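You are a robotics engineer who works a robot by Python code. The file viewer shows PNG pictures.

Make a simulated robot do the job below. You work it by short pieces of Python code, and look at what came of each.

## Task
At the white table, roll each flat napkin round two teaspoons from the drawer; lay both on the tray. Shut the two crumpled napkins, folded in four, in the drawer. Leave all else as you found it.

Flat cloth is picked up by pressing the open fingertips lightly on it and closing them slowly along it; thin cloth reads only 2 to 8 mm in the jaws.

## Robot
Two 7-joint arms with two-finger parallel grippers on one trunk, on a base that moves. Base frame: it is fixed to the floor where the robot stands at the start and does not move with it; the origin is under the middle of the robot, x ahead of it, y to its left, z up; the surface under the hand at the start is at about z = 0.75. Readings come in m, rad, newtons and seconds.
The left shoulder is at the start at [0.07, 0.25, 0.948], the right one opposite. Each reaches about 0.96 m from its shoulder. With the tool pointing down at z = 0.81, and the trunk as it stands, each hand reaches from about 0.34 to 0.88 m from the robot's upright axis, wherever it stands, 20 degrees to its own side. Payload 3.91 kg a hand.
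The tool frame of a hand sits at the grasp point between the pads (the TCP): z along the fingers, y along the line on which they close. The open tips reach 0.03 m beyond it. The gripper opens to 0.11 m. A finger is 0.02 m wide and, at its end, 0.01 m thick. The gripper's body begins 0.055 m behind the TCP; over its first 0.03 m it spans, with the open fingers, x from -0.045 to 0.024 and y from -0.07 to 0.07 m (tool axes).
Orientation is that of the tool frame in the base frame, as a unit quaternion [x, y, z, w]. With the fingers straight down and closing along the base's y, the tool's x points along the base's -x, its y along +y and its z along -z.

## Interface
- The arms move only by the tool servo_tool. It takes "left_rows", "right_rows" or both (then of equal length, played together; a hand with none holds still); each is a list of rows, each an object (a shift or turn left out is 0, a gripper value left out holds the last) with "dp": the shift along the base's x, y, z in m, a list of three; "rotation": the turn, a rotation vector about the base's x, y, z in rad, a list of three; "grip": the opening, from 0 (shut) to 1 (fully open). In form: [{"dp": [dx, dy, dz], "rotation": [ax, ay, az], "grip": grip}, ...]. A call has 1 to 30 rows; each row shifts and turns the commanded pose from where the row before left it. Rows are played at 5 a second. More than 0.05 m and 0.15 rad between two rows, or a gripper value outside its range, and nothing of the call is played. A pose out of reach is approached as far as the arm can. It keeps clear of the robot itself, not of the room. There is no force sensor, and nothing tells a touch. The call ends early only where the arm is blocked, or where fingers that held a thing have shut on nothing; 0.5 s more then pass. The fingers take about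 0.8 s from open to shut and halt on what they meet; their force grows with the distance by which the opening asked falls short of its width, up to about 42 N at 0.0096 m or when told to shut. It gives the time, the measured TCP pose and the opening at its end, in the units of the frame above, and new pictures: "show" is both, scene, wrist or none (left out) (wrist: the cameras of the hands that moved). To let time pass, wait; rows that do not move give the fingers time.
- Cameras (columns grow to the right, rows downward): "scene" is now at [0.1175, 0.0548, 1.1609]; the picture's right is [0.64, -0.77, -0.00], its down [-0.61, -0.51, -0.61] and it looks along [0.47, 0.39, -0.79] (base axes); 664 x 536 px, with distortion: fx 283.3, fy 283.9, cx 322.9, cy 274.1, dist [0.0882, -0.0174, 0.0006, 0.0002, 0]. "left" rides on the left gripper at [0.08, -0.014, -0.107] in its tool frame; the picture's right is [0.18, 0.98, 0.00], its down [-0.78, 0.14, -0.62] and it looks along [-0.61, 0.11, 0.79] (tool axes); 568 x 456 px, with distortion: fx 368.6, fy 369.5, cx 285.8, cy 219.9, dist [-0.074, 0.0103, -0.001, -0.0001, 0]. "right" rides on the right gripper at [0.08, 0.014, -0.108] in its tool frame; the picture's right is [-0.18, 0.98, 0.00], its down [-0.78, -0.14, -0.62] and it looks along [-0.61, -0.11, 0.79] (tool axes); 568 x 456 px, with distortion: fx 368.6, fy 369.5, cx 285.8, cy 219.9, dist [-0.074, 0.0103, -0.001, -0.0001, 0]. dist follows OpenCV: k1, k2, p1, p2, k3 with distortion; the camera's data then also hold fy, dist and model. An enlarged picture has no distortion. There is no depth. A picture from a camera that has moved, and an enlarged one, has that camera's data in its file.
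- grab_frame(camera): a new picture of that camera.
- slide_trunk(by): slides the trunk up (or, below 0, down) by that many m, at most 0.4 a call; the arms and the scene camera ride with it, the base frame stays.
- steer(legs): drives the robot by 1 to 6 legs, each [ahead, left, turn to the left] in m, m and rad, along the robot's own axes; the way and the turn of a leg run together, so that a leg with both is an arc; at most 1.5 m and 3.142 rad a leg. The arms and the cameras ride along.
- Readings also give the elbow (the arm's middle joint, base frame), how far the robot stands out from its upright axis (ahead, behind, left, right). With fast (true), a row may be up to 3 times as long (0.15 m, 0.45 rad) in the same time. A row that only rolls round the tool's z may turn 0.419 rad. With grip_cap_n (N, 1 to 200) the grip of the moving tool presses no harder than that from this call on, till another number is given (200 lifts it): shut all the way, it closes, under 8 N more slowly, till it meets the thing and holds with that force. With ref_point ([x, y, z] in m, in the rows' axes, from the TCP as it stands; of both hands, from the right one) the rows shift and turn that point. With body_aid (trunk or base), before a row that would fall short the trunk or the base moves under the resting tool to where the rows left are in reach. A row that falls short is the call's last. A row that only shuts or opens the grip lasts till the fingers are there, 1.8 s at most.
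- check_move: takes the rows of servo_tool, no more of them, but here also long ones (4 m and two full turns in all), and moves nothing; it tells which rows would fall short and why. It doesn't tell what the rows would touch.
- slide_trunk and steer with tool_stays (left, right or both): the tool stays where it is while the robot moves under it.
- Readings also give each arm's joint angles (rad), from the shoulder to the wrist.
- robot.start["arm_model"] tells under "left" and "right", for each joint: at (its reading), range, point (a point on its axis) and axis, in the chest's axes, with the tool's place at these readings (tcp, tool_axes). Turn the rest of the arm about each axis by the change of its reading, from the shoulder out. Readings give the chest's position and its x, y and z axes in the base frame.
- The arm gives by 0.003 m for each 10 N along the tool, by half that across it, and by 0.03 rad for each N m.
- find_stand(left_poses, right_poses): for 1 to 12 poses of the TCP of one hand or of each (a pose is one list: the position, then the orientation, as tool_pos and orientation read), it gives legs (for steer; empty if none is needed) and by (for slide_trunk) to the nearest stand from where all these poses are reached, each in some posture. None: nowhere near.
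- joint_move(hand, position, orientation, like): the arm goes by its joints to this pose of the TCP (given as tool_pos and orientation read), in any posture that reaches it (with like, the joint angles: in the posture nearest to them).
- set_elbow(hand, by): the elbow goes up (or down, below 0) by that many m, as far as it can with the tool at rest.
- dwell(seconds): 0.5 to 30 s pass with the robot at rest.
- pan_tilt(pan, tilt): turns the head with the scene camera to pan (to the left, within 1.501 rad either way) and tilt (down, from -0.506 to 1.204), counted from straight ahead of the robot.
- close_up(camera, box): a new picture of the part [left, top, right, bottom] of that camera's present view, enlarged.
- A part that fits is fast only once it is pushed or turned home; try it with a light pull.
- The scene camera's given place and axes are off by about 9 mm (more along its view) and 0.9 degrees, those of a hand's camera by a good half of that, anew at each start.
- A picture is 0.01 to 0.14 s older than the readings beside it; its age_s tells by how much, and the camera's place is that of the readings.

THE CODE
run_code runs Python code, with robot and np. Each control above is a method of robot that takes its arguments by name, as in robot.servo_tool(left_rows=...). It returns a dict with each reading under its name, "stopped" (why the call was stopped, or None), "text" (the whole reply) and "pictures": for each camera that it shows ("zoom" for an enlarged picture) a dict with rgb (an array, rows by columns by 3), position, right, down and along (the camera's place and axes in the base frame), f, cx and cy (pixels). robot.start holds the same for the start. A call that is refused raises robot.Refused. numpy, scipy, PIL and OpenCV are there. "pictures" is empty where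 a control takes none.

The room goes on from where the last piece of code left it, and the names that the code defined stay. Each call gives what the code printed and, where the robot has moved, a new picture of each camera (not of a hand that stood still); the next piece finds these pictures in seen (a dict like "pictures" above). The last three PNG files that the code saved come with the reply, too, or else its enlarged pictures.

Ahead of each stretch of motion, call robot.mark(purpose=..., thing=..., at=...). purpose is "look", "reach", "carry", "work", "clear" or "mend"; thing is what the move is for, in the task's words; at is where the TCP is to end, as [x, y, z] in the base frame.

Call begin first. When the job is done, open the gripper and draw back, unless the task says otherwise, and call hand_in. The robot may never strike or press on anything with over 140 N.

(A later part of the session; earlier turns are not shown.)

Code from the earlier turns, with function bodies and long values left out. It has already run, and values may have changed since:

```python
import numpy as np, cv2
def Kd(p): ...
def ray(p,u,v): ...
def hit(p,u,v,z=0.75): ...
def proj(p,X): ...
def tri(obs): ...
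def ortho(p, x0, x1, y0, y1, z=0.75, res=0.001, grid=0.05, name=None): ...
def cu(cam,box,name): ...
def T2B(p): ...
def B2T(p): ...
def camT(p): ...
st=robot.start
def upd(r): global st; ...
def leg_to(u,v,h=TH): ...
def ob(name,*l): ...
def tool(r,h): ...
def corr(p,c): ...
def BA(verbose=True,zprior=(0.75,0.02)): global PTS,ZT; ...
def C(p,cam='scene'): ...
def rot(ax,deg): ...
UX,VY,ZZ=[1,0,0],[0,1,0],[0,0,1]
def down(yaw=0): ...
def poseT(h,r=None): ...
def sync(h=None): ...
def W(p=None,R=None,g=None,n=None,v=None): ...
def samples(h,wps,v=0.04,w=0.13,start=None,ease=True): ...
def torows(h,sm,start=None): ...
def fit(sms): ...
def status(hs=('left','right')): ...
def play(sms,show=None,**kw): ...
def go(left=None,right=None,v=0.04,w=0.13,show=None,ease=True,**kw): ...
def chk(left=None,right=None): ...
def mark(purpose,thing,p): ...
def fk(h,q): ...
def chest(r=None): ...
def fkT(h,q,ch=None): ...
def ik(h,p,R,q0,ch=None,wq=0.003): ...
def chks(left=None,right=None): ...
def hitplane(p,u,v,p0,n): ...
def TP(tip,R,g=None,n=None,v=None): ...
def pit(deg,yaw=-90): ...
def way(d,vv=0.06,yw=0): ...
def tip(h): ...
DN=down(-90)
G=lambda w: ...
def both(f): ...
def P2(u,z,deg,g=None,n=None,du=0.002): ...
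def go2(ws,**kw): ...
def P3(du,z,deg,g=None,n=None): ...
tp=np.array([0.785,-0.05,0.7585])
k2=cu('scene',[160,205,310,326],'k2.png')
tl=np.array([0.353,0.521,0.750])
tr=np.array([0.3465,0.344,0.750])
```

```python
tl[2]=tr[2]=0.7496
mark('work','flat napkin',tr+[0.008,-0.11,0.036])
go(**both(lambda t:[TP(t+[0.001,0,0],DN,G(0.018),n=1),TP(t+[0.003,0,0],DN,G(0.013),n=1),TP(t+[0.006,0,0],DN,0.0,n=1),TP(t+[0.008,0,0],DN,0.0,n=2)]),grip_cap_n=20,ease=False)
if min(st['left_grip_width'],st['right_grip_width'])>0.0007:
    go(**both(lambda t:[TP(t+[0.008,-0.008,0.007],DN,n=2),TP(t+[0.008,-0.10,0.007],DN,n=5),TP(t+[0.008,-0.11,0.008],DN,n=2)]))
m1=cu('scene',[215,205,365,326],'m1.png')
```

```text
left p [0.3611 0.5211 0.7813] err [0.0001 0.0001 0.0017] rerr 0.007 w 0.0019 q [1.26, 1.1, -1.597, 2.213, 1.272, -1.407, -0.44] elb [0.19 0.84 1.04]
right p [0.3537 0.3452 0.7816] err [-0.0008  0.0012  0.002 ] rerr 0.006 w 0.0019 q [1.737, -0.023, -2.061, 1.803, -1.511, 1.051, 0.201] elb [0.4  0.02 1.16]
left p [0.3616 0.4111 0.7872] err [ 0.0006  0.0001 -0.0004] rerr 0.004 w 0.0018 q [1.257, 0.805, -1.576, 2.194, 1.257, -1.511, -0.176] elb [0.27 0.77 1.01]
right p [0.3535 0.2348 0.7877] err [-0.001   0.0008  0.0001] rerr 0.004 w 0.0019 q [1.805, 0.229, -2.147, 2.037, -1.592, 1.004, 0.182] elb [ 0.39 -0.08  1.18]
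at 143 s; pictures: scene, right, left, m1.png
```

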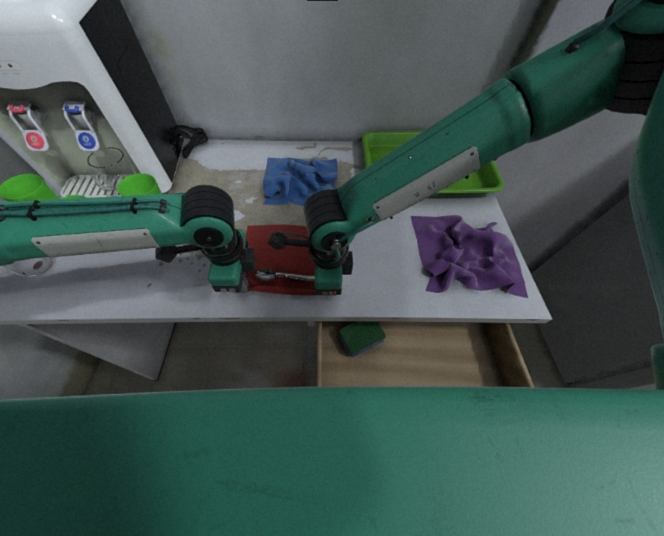

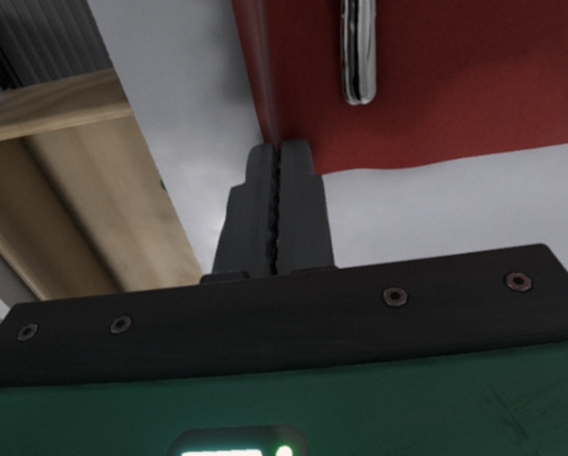

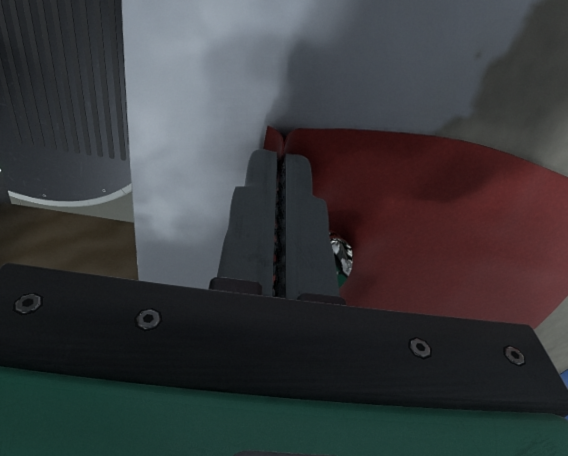

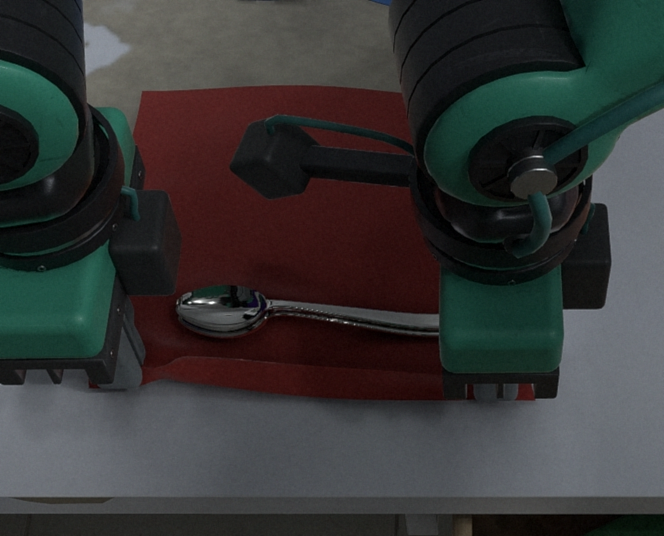

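```python
tl[1]-=0.11;tr[1]-=0.11
def P2(u,z,deg,g=None,n=None,du=0.0035): return (TP([u+du,tl[1],z],pit(deg),g,n),TP([u-du,tr[1],z],pit(deg),g,n))
mark('work','flat napkin',[0.44,tr[1],0.79])
go2([P2(0.370,0.784,5,n=4),P2(0.394,0.791,18,n=4),P2(0.414,0.783,28,n=3),P2(0.426,0.766,35,n=3)])
m1=cu('scene',[215,205,365,326],'m1.png')
```

```text
left p [0.447  0.4103 0.7906] err [ 0.0003 -0.0007  0.    ] rerr 0.002 w 0.0019 q [1.279, 0.585, -1.524, 1.55, 1.833, -1.798, -0.578] elb [0.33 0.7  1.  ]
right p [0.44   0.2342 0.79  ] err [ 0.0003  0.0002 -0.0006] rerr 0.006 w 0.0019 q [1.583, 0.227, -1.984, 1.419, -0.93, 1.442, -0.543] elb [ 0.4  -0.08  1.09]
at 146 s; pictures: scene, right, left, m1.png
```

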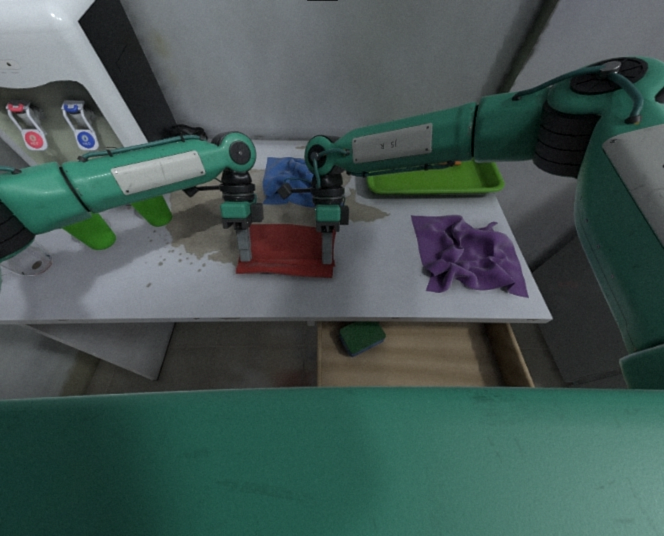

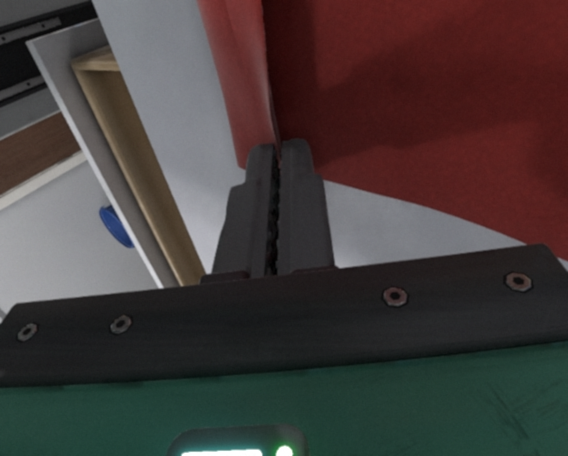

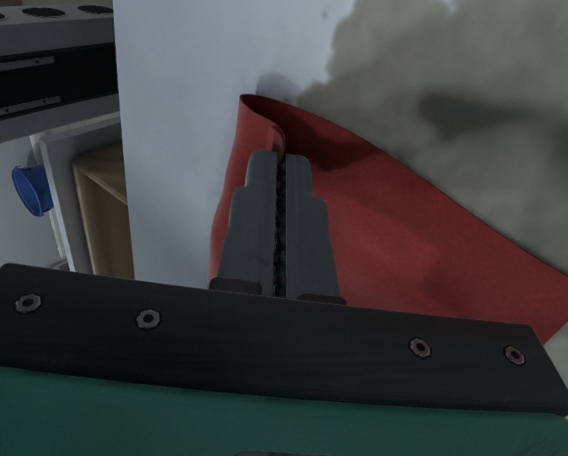

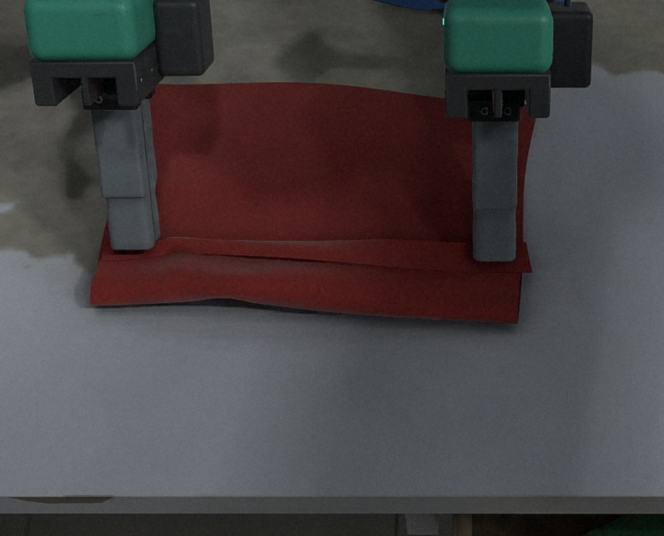

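```python
mark('reach','flat napkin',[0.527,tr[1],0.78])
go2([P2(0.426,0.767,35,G(0.016),n=1)])
go2([P2(0.448,0.790,25,G(0.022),n=4),P2(0.49,0.80,10,G(0.023),n=3)])
m1=cu('scene',[215,205,365,326],'m1.png')
ortho(C(m1),0.3,0.58,0.18,0.46,z=0.753,res=0.0004,name='k3.png');
```

```text
left p [0.4468 0.4102 0.7917] err [ 0.0001 -0.0008  0.0001] rerr 0.004 w 0.0159 q [1.279, 0.585, -1.522, 1.55, 1.834, -1.798, -0.578] elb [0.33 0.7  1.  ]
right p [0.4402 0.2336 0.7909] err [ 0.0005 -0.0004 -0.0007] rerr 0.004 w 0.0159 q [1.585, 0.229, -1.983, 1.421, -0.93, 1.443, -0.541] elb [ 0.4  -0.08  1.09]
left p [0.4991 0.4098 0.8303] err [ 0.0004 -0.0012  0.0008] rerr 0.003 w 0.0232 q [1.375, 0.639, -1.499, 1.689, 1.557, -1.628, -0.529] elb [0.32 0.72 1.03]
right p [0.4917 0.2332 0.829 ] err [-0.     -0.0008 -0.0005] rerr 0.007 w 0.0219 q [1.744, 0.255, -2.012, 1.559, -1.208, 1.239, -0.398] elb [ 0.39 -0.09  1.16]
at 150 s; pictures: scene, right, left, m1.png, k3.png
```

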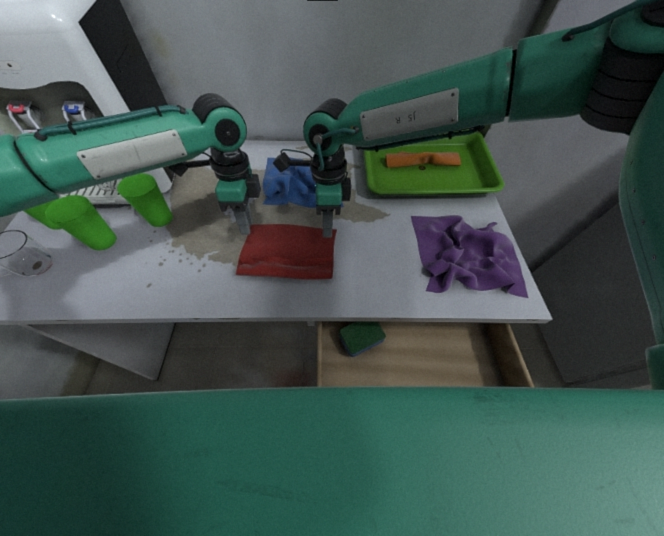

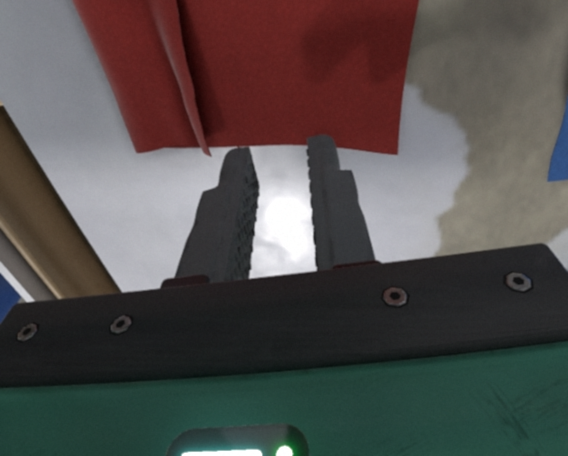

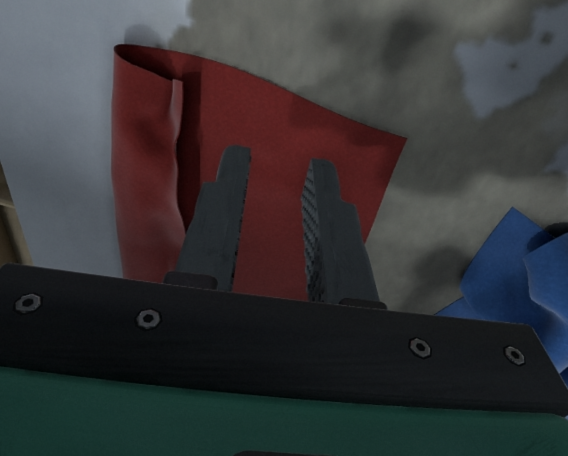

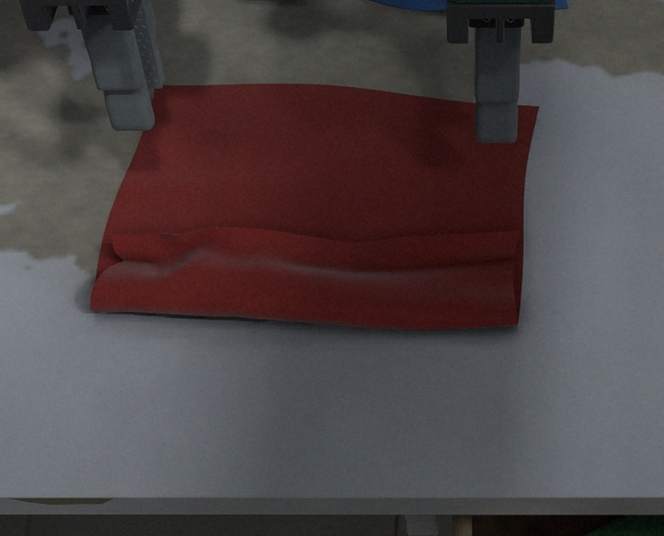

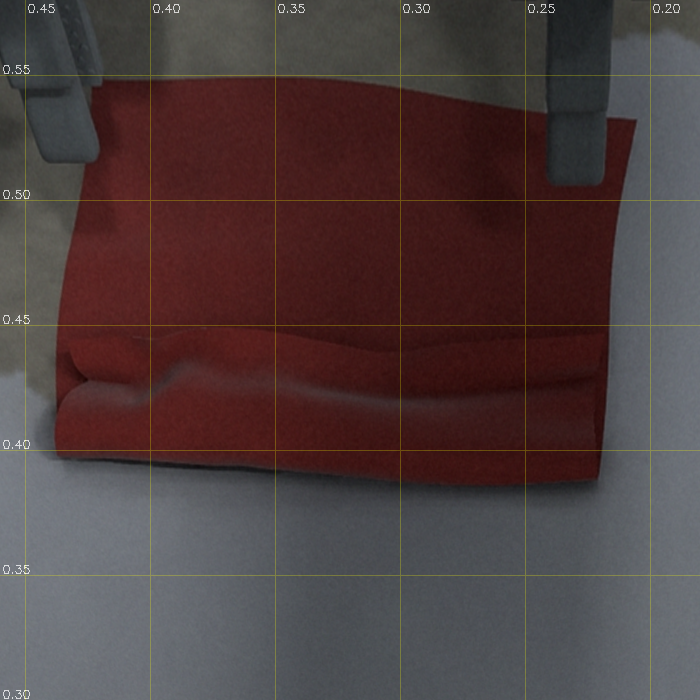

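```python
cr=C(seen['right'],'right');cl=C(seen['left'],'left')
print(hit(cl,406,138,.753),hit(cl,385,195,.753),hit(cr,397,154,.753),hit(cr,403,90,.753))
tl=np.array([0.533,0.404,0.7497]);tr=np.array([0.5195,0.228,0.7497])
go(**both(lambda t:[TP(t+[-0.003,0,0.02],DN,G(0.023),n=2),TP(t,DN,n=3)]))
print(tip('left'),tip('right'))
mark('work','flat napkin',[0.33,tr[1],0.80])
go(**both(lambda t:[TP(t+[-0.001,0,0],DN,G(0.018),n=1),TP(t+[-0.003,0,0],DN,G(0.013),n=1),TP(t+[-0.006,0,0],DN,0.0,n=1),TP(t+[-0.008,0,0],DN,0.0,n=2)]),grip_cap_n=20,ease=False)
def P3(du,z,deg,g=None,n=None): return (TP([0.431+du,tl[1],z],pit(deg),g,n),TP([0.419+du,tr[1],z],pit(deg),g,n))
if min(st['left_grip_width'],st['right_grip_width'])>0.0007:
    go2([P3(0.084,0.785,0,n=3),P3(0.053,0.826,-4,n=3),P3(0.0,0.847,-10,n=3)])
m1=cu('scene',[215,195,365,316],'m1.png')
```

```text
[0.5508 0.4257 0.753 ] [0.5522 0.391  0.753 ] [0.533 0.211 0.753] [0.5356 0.2447 0.753 ]
left p [0.5328 0.4028 0.7814] err [-0.0002 -0.0012  0.0017] rerr 0.003 w 0.0222 q [1.333, 0.611, -1.559, 1.648, 1.361, -1.461, -0.531] elb [0.33 0.71 1.02]
right p [0.5191 0.2282 0.7815] err [-0.0004  0.0002  0.0018] rerr 0.004 w 0.0219 q [1.719, 0.23, -2.103, 1.555, -1.401, 1.079, -0.321] elb [ 0.39 -0.08  1.15]
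[0.5329 0.4028 0.7514] [0.5191 0.2283 0.7515]
left p [0.5255 0.4034 0.7813] err [ 0.0005 -0.0006  0.0016] rerr 0.008 w 0.0016 q [1.328, 0.625, -1.557, 1.679, 1.356, -1.459, -0.515] elb [0.32 0.71 1.02]
right p [0.5122 0.2281 0.7816] err [0.0007 0.0001 0.0019] rerr 0.008 w 0.0018 q [1.724, 0.237, -2.107, 1.585, -1.417, 1.068, -0.295] elb [ 0.39 -0.08  1.15]
left p [0.4255 0.404  0.8774] err [-0.0003 -0.      0.0009] rerr 0.004 w 0.0019 q [1.44, 0.775, -1.51, 2.15, 1.304, -1.559, -0.206] elb [0.29 0.76 1.06]
right p [0.4133 0.228  0.8763] err [-0.0005 -0.     -0.0002] rerr 0.005 w 0.0018 q [1.984, 0.281, -2.093, 2.025, -1.552, 1.065, 0.113] elb [ 0.36 -0.1   1.24]
at 156 s; pictures: scene, right, left, m1.png
```

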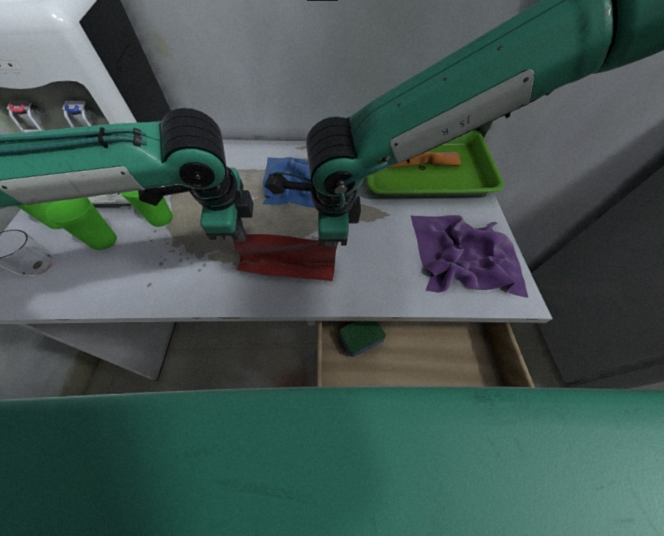

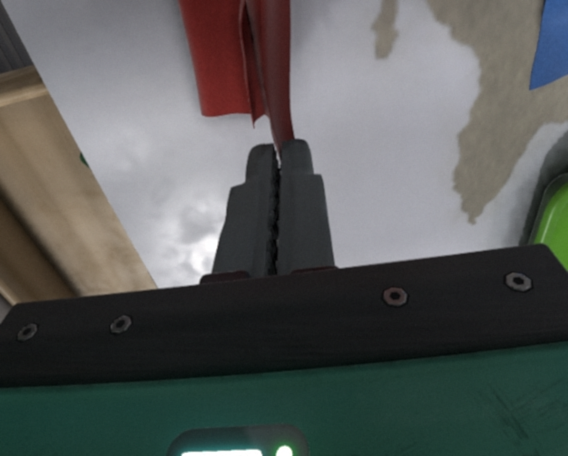

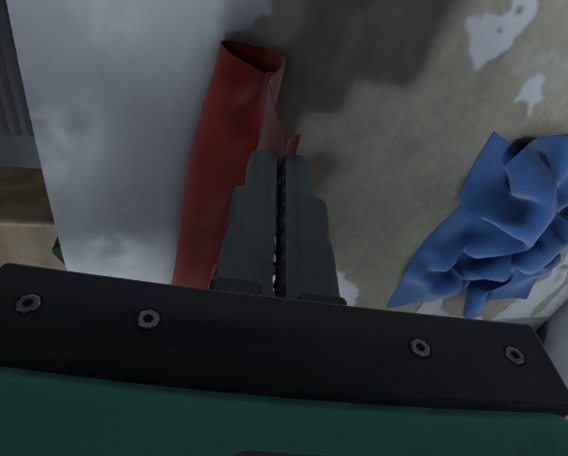

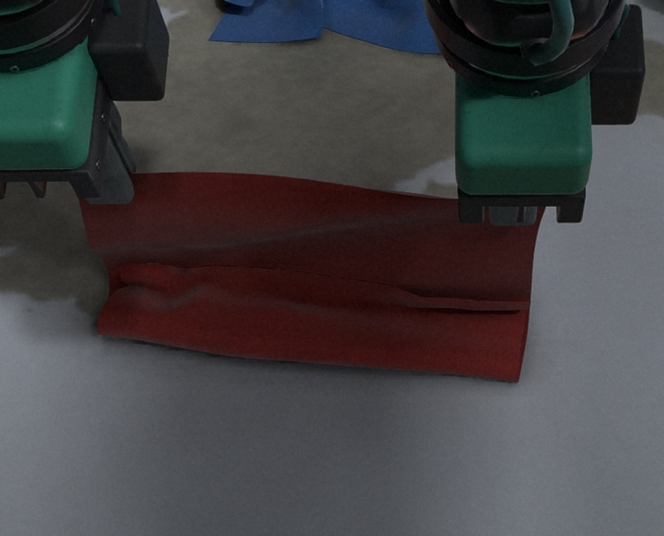

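```python
cr=C(seen['right'],'right');cl=C(seen['left'],'left')
print(hit(cr,202,115,.757),hit(cr,252,113,.76),hit(cl,222,41,.76),hit(cl,285,57,.76))
ws=[P3(-0.025,0.845,-14,n=2),P3(-0.062,0.817,-20,n=3),P3(-0.082,0.782,-20,n=3),P3(-0.089,0.768,-15,n=2),P3(-0.089,0.768,-15,G(0.016),n=1)]
print(chks(left=[w[0] for w in ws],right=[w[1] for w in ws]))
go2(ws)
mark('clear','flat napkin',[0.40,0.29,0.87])
go(left=[TP([0.331,0.406,0.79],pit(-10),G(0.022),n=2),TP([0.37,0.51,0.87],DN,G(0.023),n=5)],
   right=[TP([0.32,0.228,0.79],pit(-10),G(0.022),n=2),TP([0.395,0.29,0.84],pit(0),G(0.055),n=5)])
m1=cu('scene',[215,205,365,326],'m1.png')
ortho(C(m1),0.28,0.5,0.18,0.46,z=0.762,res=0.0004,name='k3.png');
```

```text
[0.3788 0.2266 0.757 ] [0.4093 0.2218 0.76  ] [0.4096 0.4367 0.76  ] [0.4457 0.4333 0.76  ]
every row is in reach
left p [0.3344 0.4029 0.7978] err [ 0.0002 -0.0011  0.0008] rerr 0.002 w 0.0159 q [1.26, 0.81, -1.649, 2.396, 0.935, -1.534, 0.037] elb [0.27 0.77 1.01]
right p [0.3221 0.2278 0.7973] err [-0.0002 -0.0002  0.0003] rerr 0.002 w 0.0158 q [1.869, 0.148, -2.196, 2.239, -1.958, 1.077, 0.614] elb [ 0.39 -0.05  1.2 ]
left p [0.37   0.5092 0.9007] err [ 0.     -0.0008  0.0007] rerr 0.005 w 0.0219 q [1.459, 1.084, -1.454, 2.253, 1.539, -1.613, -0.415] elb [0.2  0.84 1.08]
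right p [0.3947 0.2899 0.8699] err [-0.0003 -0.0001 -0.0001] rerr 0.005 w 0.0549 q [1.904, 0.154, -2.009, 1.869, -1.342, 1.122, 0.026] elb [ 0.38 -0.05  1.22]
at 160 s; pictures: scene, right, left, m1.png, k3.png
```

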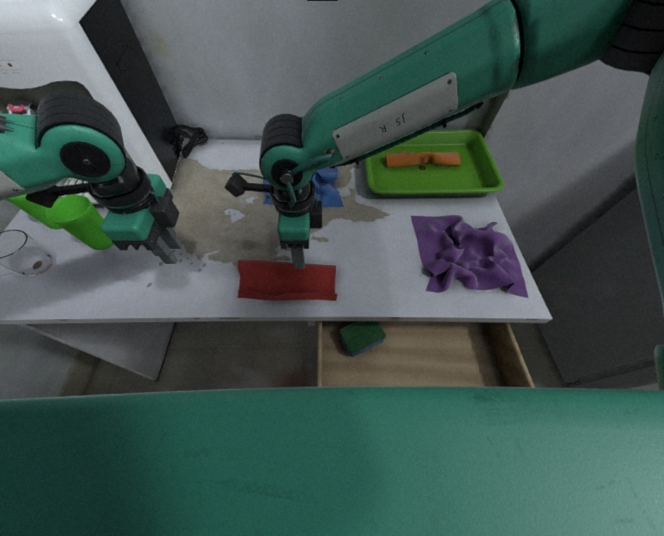

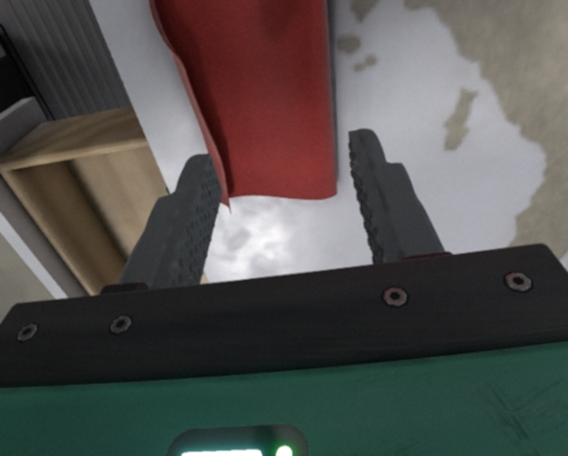

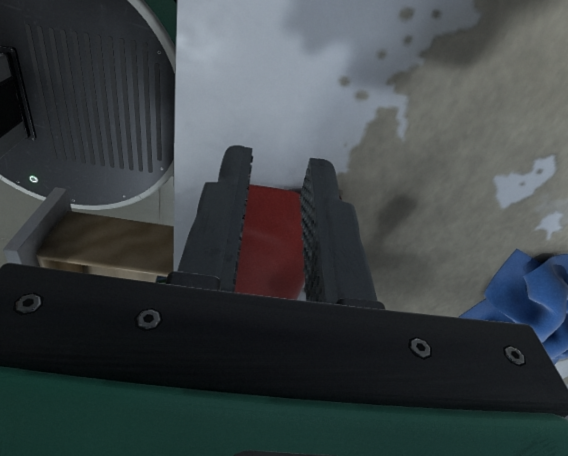

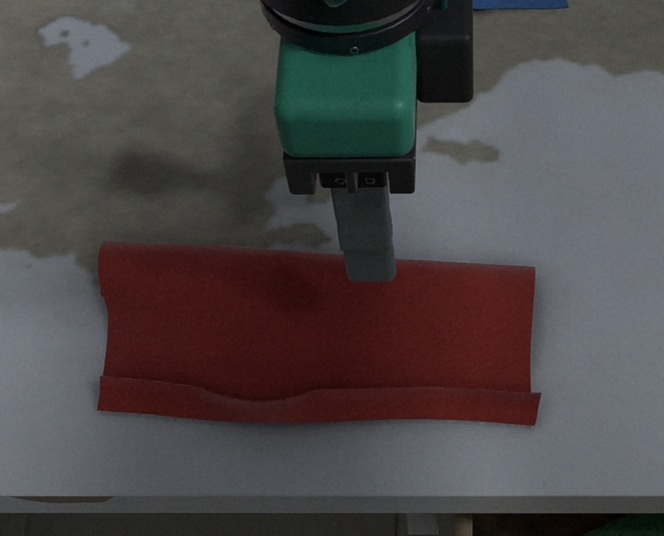

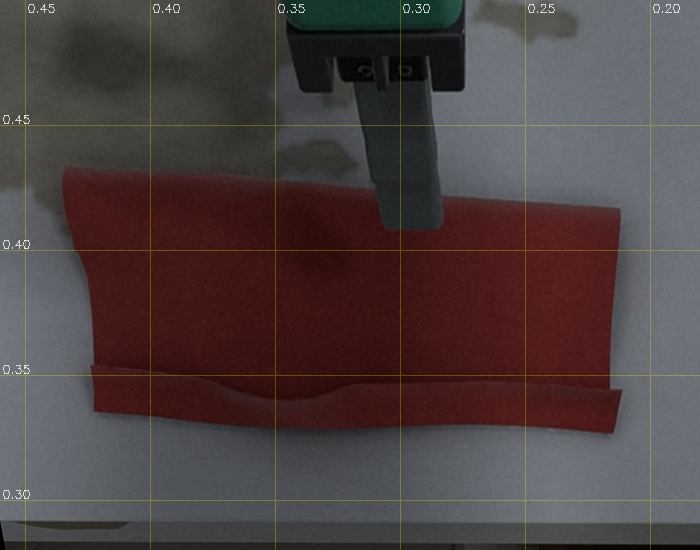

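```python
vv=0.320
RG=down(-94)
tg=np.array([0.406,vv,0.755])
mark('reach','napkin roll',tg+[0,0,0.03])
go(right=[TP(tg+[0,0,0.03],RG,G(0.053),n=2),TP(tg,RG,n=3)])
mark('work','napkin roll',[0.52,vv,0.84])
go(right=[W(g=G(0.042),n=1),W(g=G(0.032),n=1),W(g=G(0.022),n=1),W(g=0.0,n=1)],grip_cap_n=14,ease=False)
m1=cu('scene',[215,205,365,326],'m1.png')
for v2 in (0.32,0.28):
  print(chks(right=[TP([0.42,vv,0.79],pit(-5)),TP([0.545,v2,0.838],pit(-62)),TP([0.545,v2,0.812],pit(-62)),TP([0.52,v2,0.80],pit(-62)),TP([0.49,v2,0.785],pit(-55)),TP([0.47,v2,0.772],pit(-38)),TP([0.455,v2,0.76],pit(-8))]))
```

```text
right p [0.4058 0.3198 0.7846] err [-0.0002 -0.0002 -0.0004] rerr 0.003 w 0.0519 q [1.758, 0.044, -2.091, 1.735, -1.452, 1.038, 0.119] elb [ 0.4  -0.    1.16]
right p [0.4057 0.3198 0.7848] err [-0.0003 -0.0002 -0.0002] rerr 0.005 w 0.0085 q [1.758, 0.042, -2.089, 1.733, -1.449, 1.045, 0.117] elb [ 0.4  -0.    1.16]
every row is in reach
every row is in reach
at 166 s; pictures: scene, right, m1.png
```

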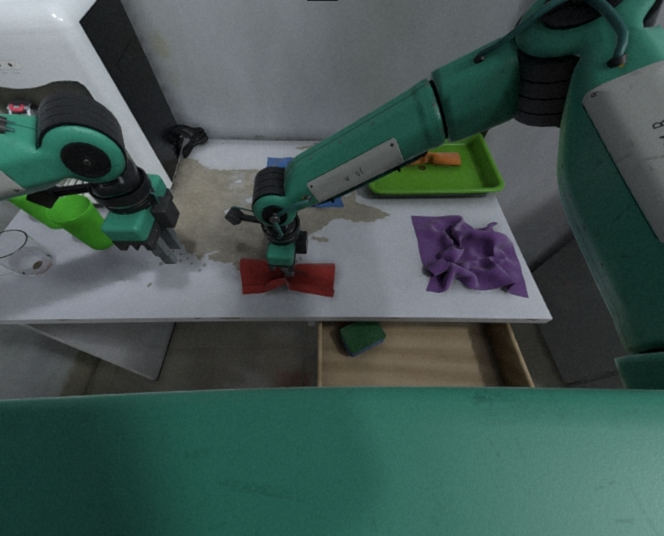

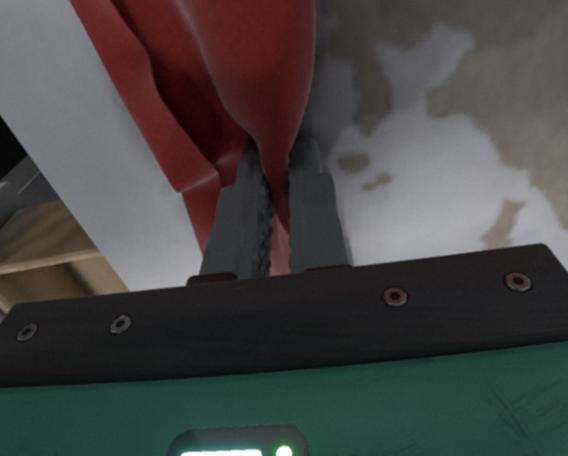

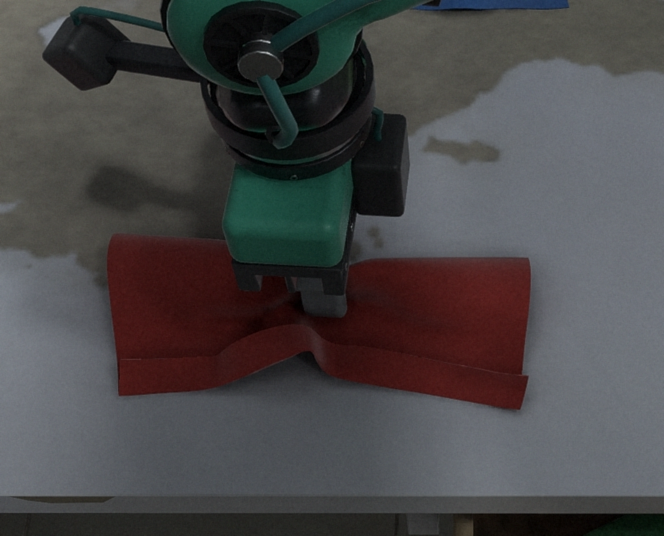

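```python
vv=0.30
go(right=[TP([0.42,0.318,0.79],pit(-6),n=3),TP([0.475,0.31,0.825],pit(-30),n=4),TP([0.542,vv,0.832],pit(-65),n=5),TP([0.542,vv,0.812],pit(-65),n=2)])
m3=cu('left',[330,130,550,307],'m3.png')
```

```text
right p [0.5149 0.2999 0.8235] err [ 0.0001 -0.0001 -0.0012] rerr 0.005 w 0.0058 q [1.836, -0.131, -2.379, 1.859, -2.587, 1.41, 0.892] elb [0.39 0.06 1.19]
at 171 s; pictures: scene, right, m3.png
```

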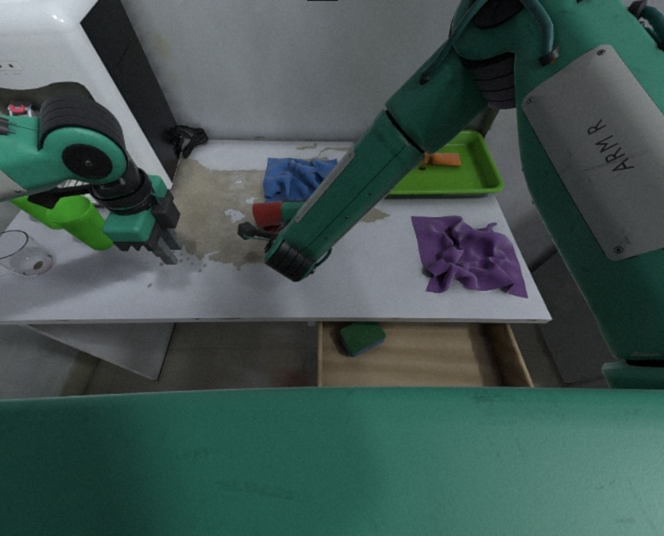

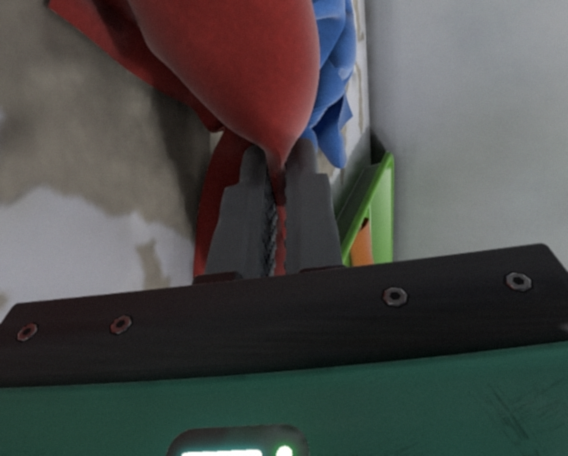

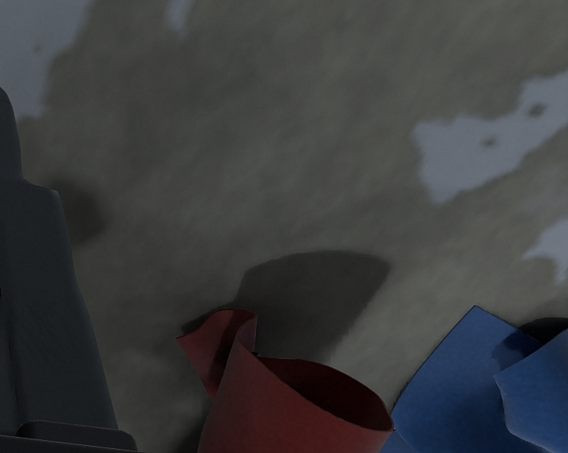

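```python
m1=cu('scene',[225,170,335,259],'m1.png')
m2=cu('right',[40,0,400,289],'m2.png')
m3=cu('left',[370,220,520,340],'m3.png')
```

```text
at 171 s; pictures: m1.png, m2.png, m3.png
```

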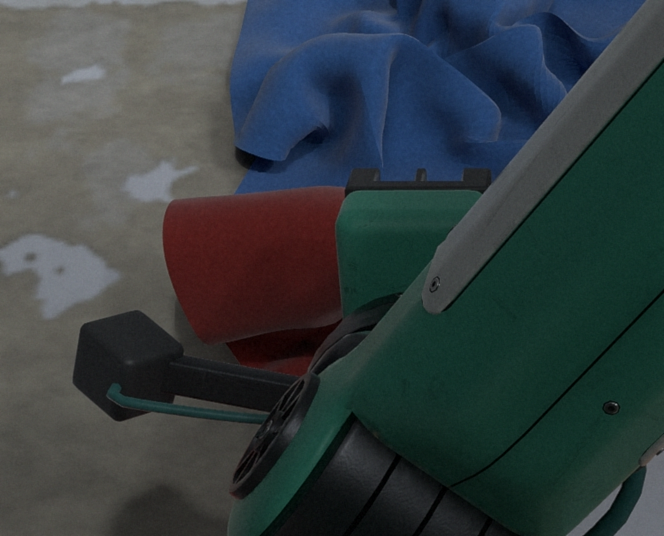

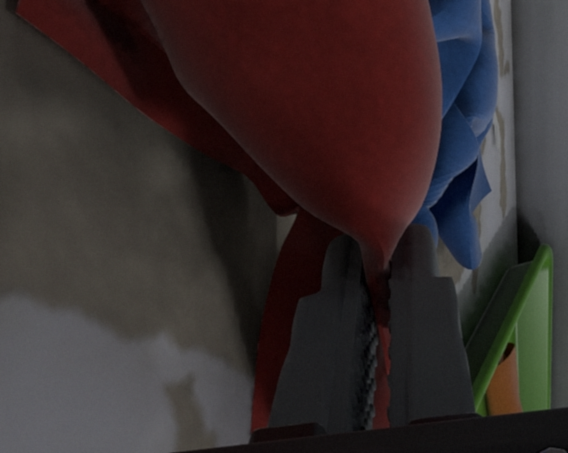

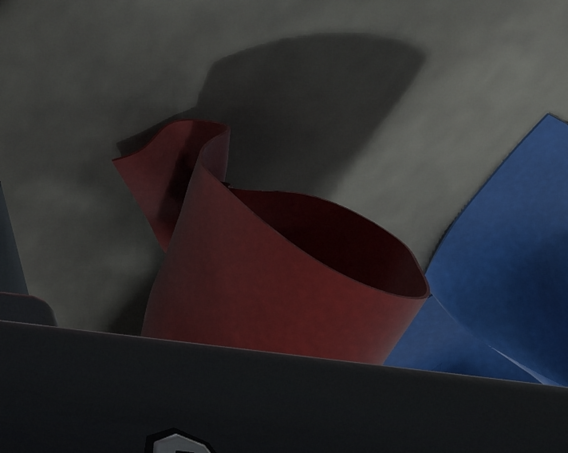

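```python
cl=C(m3,'left');cm=C(m1);cr=C(m2,'right')
print('far fold',tri([(cl,432,295),(cm,170,202)]))
print('kink',tri([(cl,205,167),(cm,207,344)]))
print('corner',tri([(cl,113,159),(cr,17,14)]),hit(cl,113,159,.753),hit(cl,205,121,.753))
print('mid edge',[hit(cr,280,214,z) for z in (0.753,0.77,0.785)],[hit(cr,252,420,z) for z in (0.753,0.77)])
```

```text
far fold (array([0.5535, 0.4047, 0.8196]), [0.001, 0.001])
kink (array([0.5197, 0.3941, 0.777 ]), [0.0018, 0.0018])
corner (array([0.5092, 0.3736, 0.756 ]), [0.0025, 0.0025]) [0.5139 0.3696 0.753 ] [0.5321 0.3872 0.753 ]
mid edge [array([0.5666, 0.3008, 0.753 ]), array([0.5478, 0.3107, 0.77  ]), array([0.5312, 0.3194, 0.785 ])] [array([0.5191, 0.2431, 0.753 ]), array([0.5066, 0.2606, 0.77  ])]
at 171 s; pictures: none, as the robot has not moved
```

```python
mark('work','napkin roll',[0.46,vv,0.79])
go(right=[TP([0.52,vv,0.80],pit(-64),n=3),TP([0.495,vv,0.785],pit(-56),n=3),TP([0.475,vv,0.773],pit(-38),n=3),TP([0.462,vv,0.762],pit(-8),n=4)])
m1=cu('scene',[215,195,365,316],'m1.png')
m3=cu('left',[300,190,490,343],'m3.png')
```

```text
right p [0.4572 0.3    0.7915] err [-0.0006 -0.     -0.0002] rerr 0.006 w 0.0057 q [1.784, 0.082, -2.119, 1.71, -1.571, 1.023, 0.042] elb [ 0.4  -0.02  1.17]
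at 175 s; pictures: scene, right, m1.png, m3.png
```

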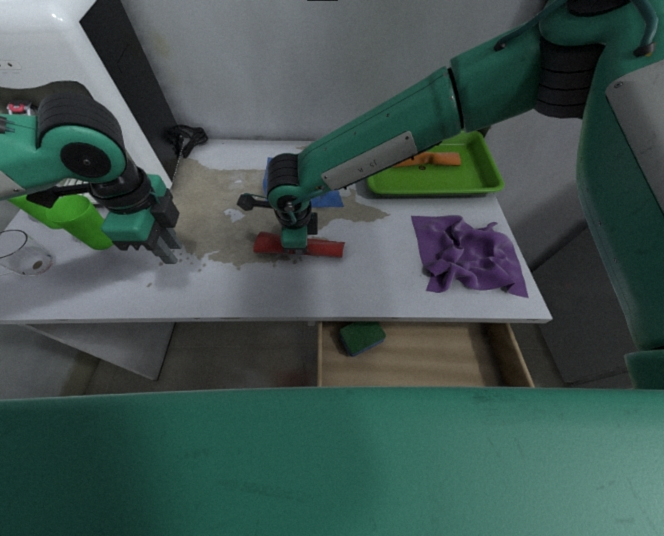

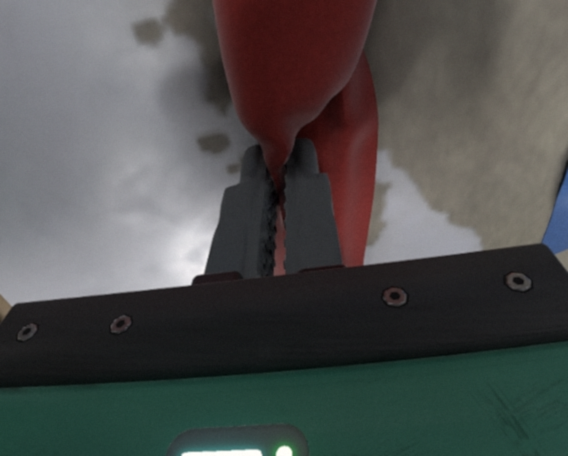

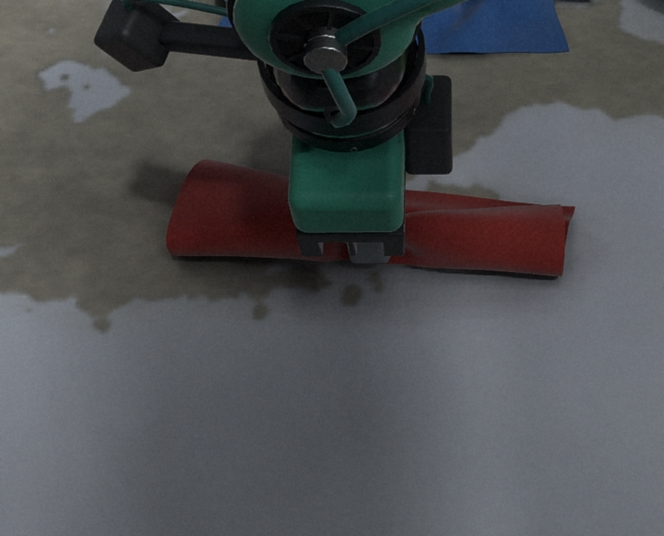

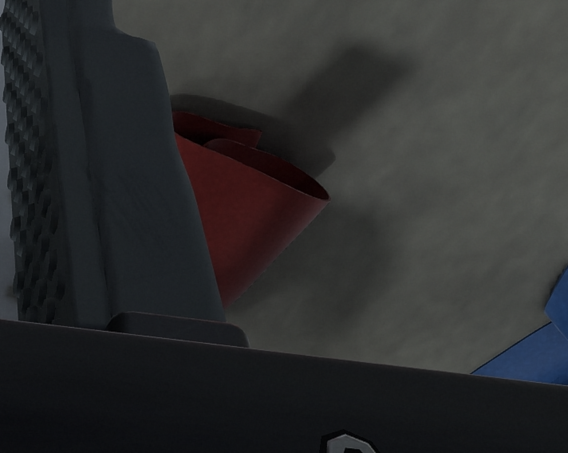

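```python
cr=C(seen['right'],'right')
print('tail edge',hit(cr,377,110,.757),hit(cr,374,190,.757),hit(cr,363,262,.757))
mark('work','napkin roll',[0.472,vv,0.79])
go(right=[TP([0.463,vv,0.757],pit(0),n=2),TP([0.467,vv,0.759],pit(0),G(0.03),n=1),TP([0.476,vv,0.763],pit(0),G(0.074),n=2)],ease=False)
m1=cu('scene',[215,195,365,316],'m1.png')
m3=cu('left',[280,190,470,343],'m3.png')
```

```text
tail edge [0.5021 0.3142 0.757 ] [0.4997 0.2754 0.757 ] [0.4924 0.2301 0.757 ]
right p [0.4756 0.2998 0.792 ] err [-0.0004 -0.0002 -0.001 ] rerr 0.006 w 0.074 q [1.728, 0.099, -2.063, 1.578, -1.4, 1.1, -0.169] elb [ 0.4  -0.03  1.15]
at 176 s; pictures: scene, right, m1.png, m3.png
```

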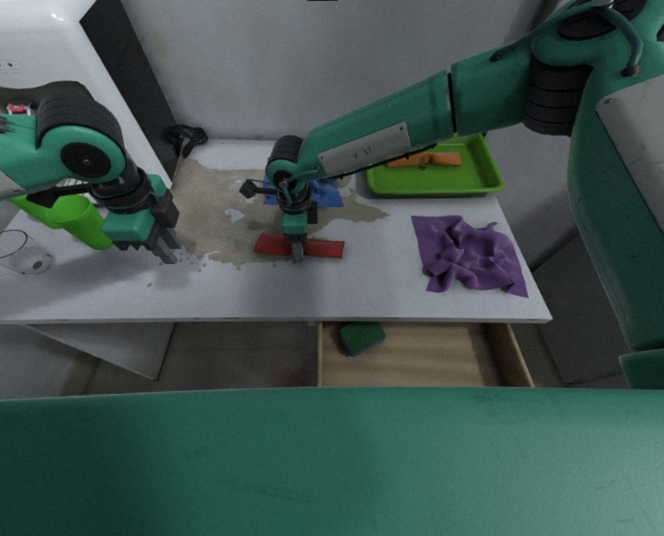

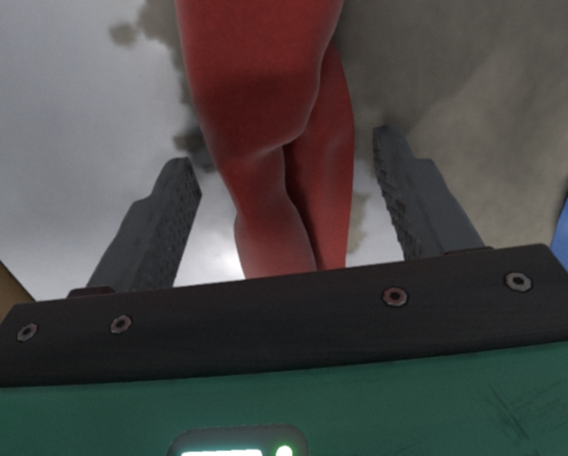

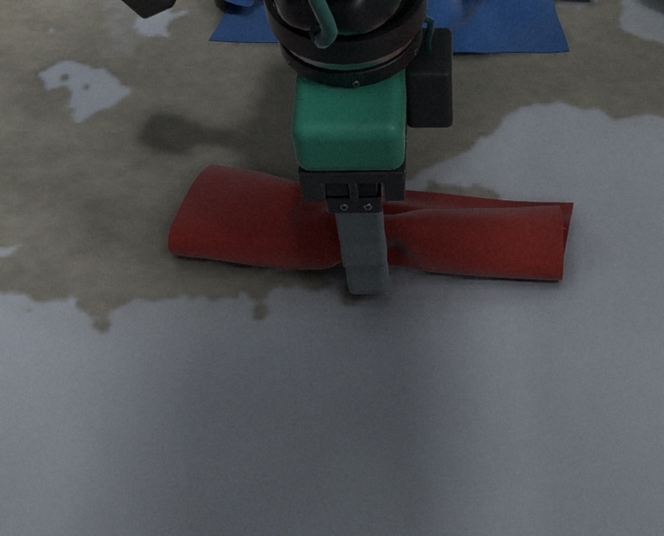

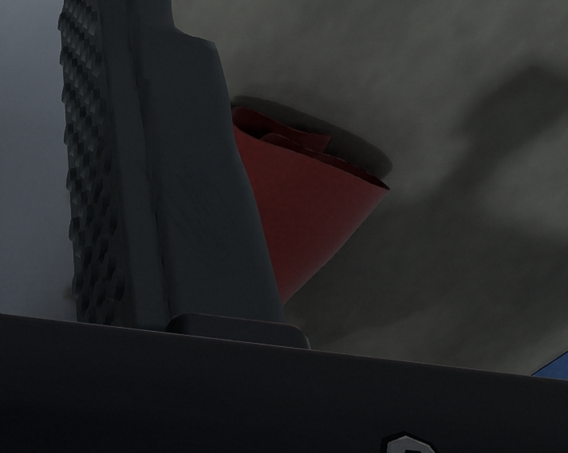

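```python
RG=down(-94)
tg=np.array([0.475,0.292,0.7512])
mark('reach','napkin roll',tg+[0,0,0.03])
go(right=[TP(tg,RG,G(0.072),n=2)])
mark('work','napkin roll',tg+[-0.006,0,0.03])
go(right=[TP(tg+[-0.001,0,0],RG,G(0.06),n=1),TP(tg+[-0.003,0,0],RG,G(0.048),n=1),TP(tg+[-0.005,0,0],RG,G(0.036),n=1),TP(tg+[-0.006,0,0.0005],RG,G(0.024),n=1),W(g=0.0,n=1)],grip_cap_n=14,ease=False)
m1=cu('scene',[215,195,365,316],'m1.png')
m3=cu('left',[280,190,470,343],'m3.png')
```

```text
right p [0.4745 0.2916 0.7806] err [-0.0005 -0.0004 -0.0006] rerr 0.002 w 0.0708 q [1.726, 0.103, -2.094, 1.587, -1.405, 1.066, -0.094] elb [ 0.4  -0.03  1.15]
right p [0.4681 0.2921 0.7813] err [-0.0009  0.0001 -0.0004] rerr 0.005 w 0.0092 q [1.728, 0.106, -2.093, 1.607, -1.414, 1.063, -0.077] elb [ 0.4  -0.03  1.15]
at 181 s; pictures: scene, right, m1.png, m3.png
```

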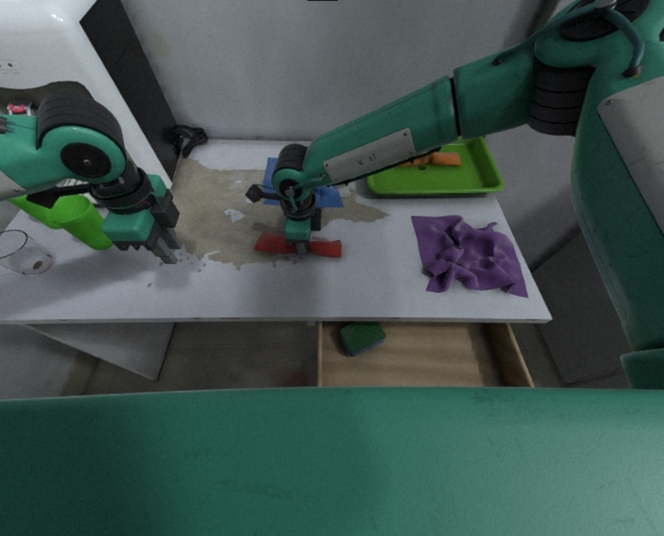

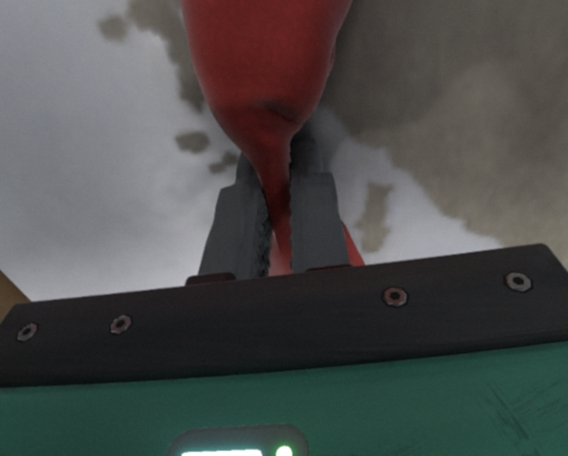

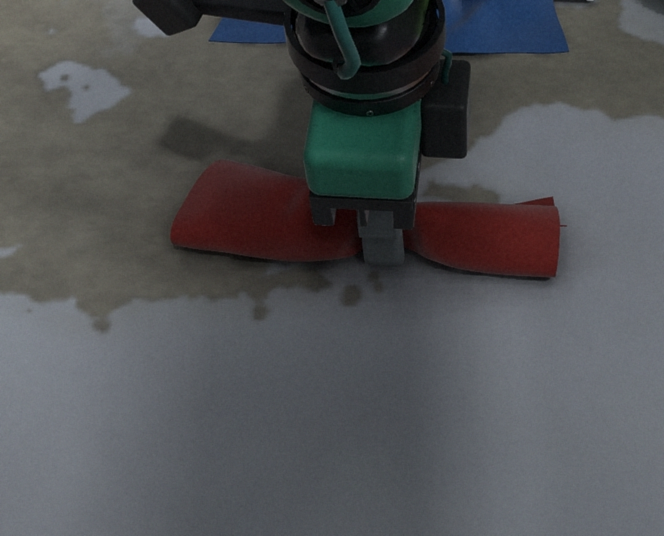

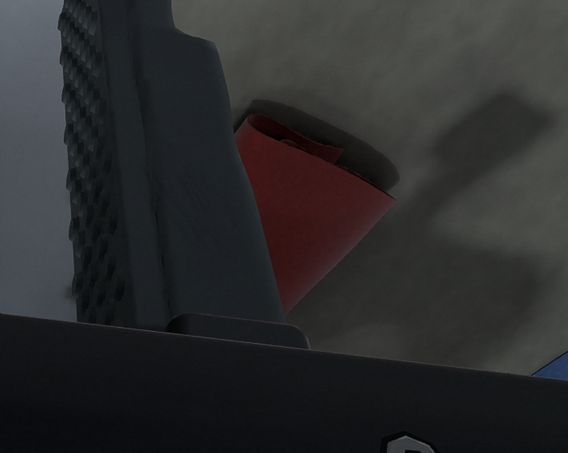

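```python
tp=np.array([0.70,-0.053,0.7575])
RT=rot(VY,-3)@down(-88)
mark('carry','napkin roll',tp+[0,0,0.03])
go(right=[TP([0.475,0.275,0.82],down(-93),n=3),TP([0.58,0.09,0.85],pit(-2),n=6),TP(tp+[0.002,0,0.05],RT,n=6),TP(tp,RT,n=4)])
t1=cu('scene',[350,100,515,233],'t1.png')
```

```text
right p [ 0.6983 -0.053   0.7867] err [-0.0001 -0.     -0.0008] rerr 0.005 w 0.0092 q [1.623, 0.508, -2.066, 1.004, -1.292, 1.159, -1.157] elb [ 0.36 -0.18  1.11]
at 186 s; pictures: scene, right, t1.png
```

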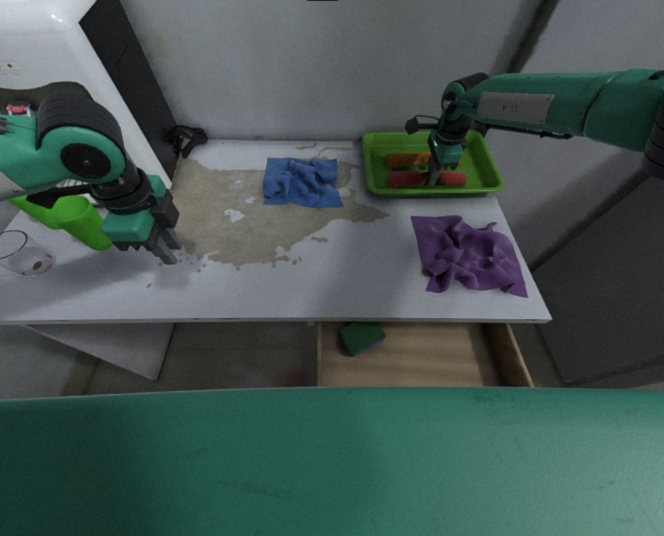

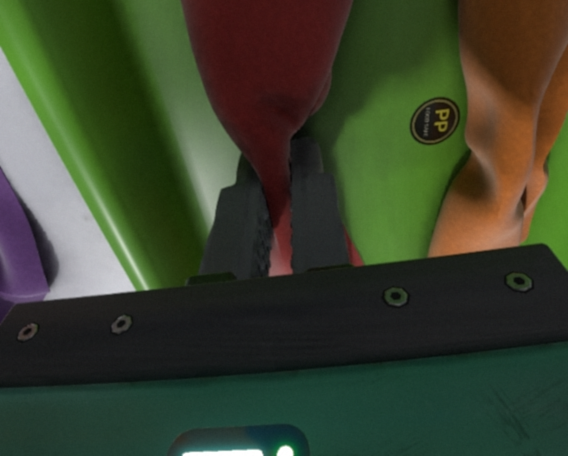

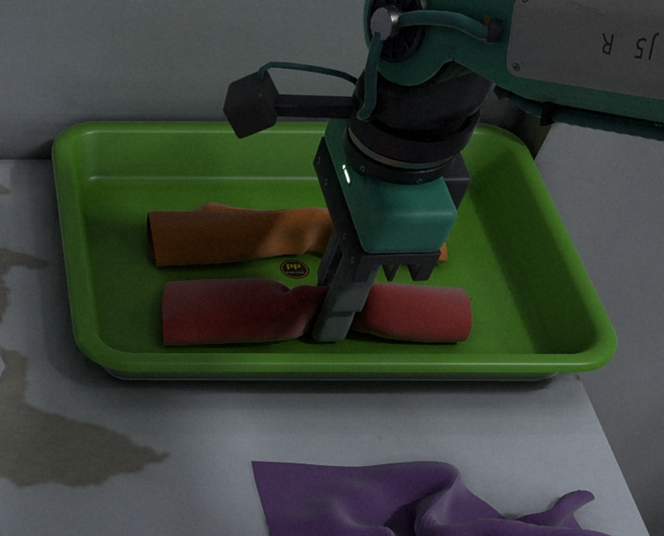

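```python
mark('clear','napkin roll',[0.66,0.03,0.93])
go(right=[TP(tp+[0,0,0.0],RT,G(0.022),n=1),TP(tp+[0,0,0.003],RT,G(0.042),n=1),TP(tp+[-0.003,0,0.06],RT,n=3),TP([0.66,0.04,0.90],DN,G(0.06),n=4)])
t1=cu('scene',[350,100,515,233],'t1.png')
```

```text
right p [0.6592 0.0404 0.9298] err [-0.0008  0.0004 -0.0002] rerr 0.003 w 0.0604 q [1.854, 0.469, -2.028, 1.216, -1.215, 1.361, -0.913] elb [ 0.36 -0.17  1.19]
at 188 s; pictures: scene, right, t1.png
```

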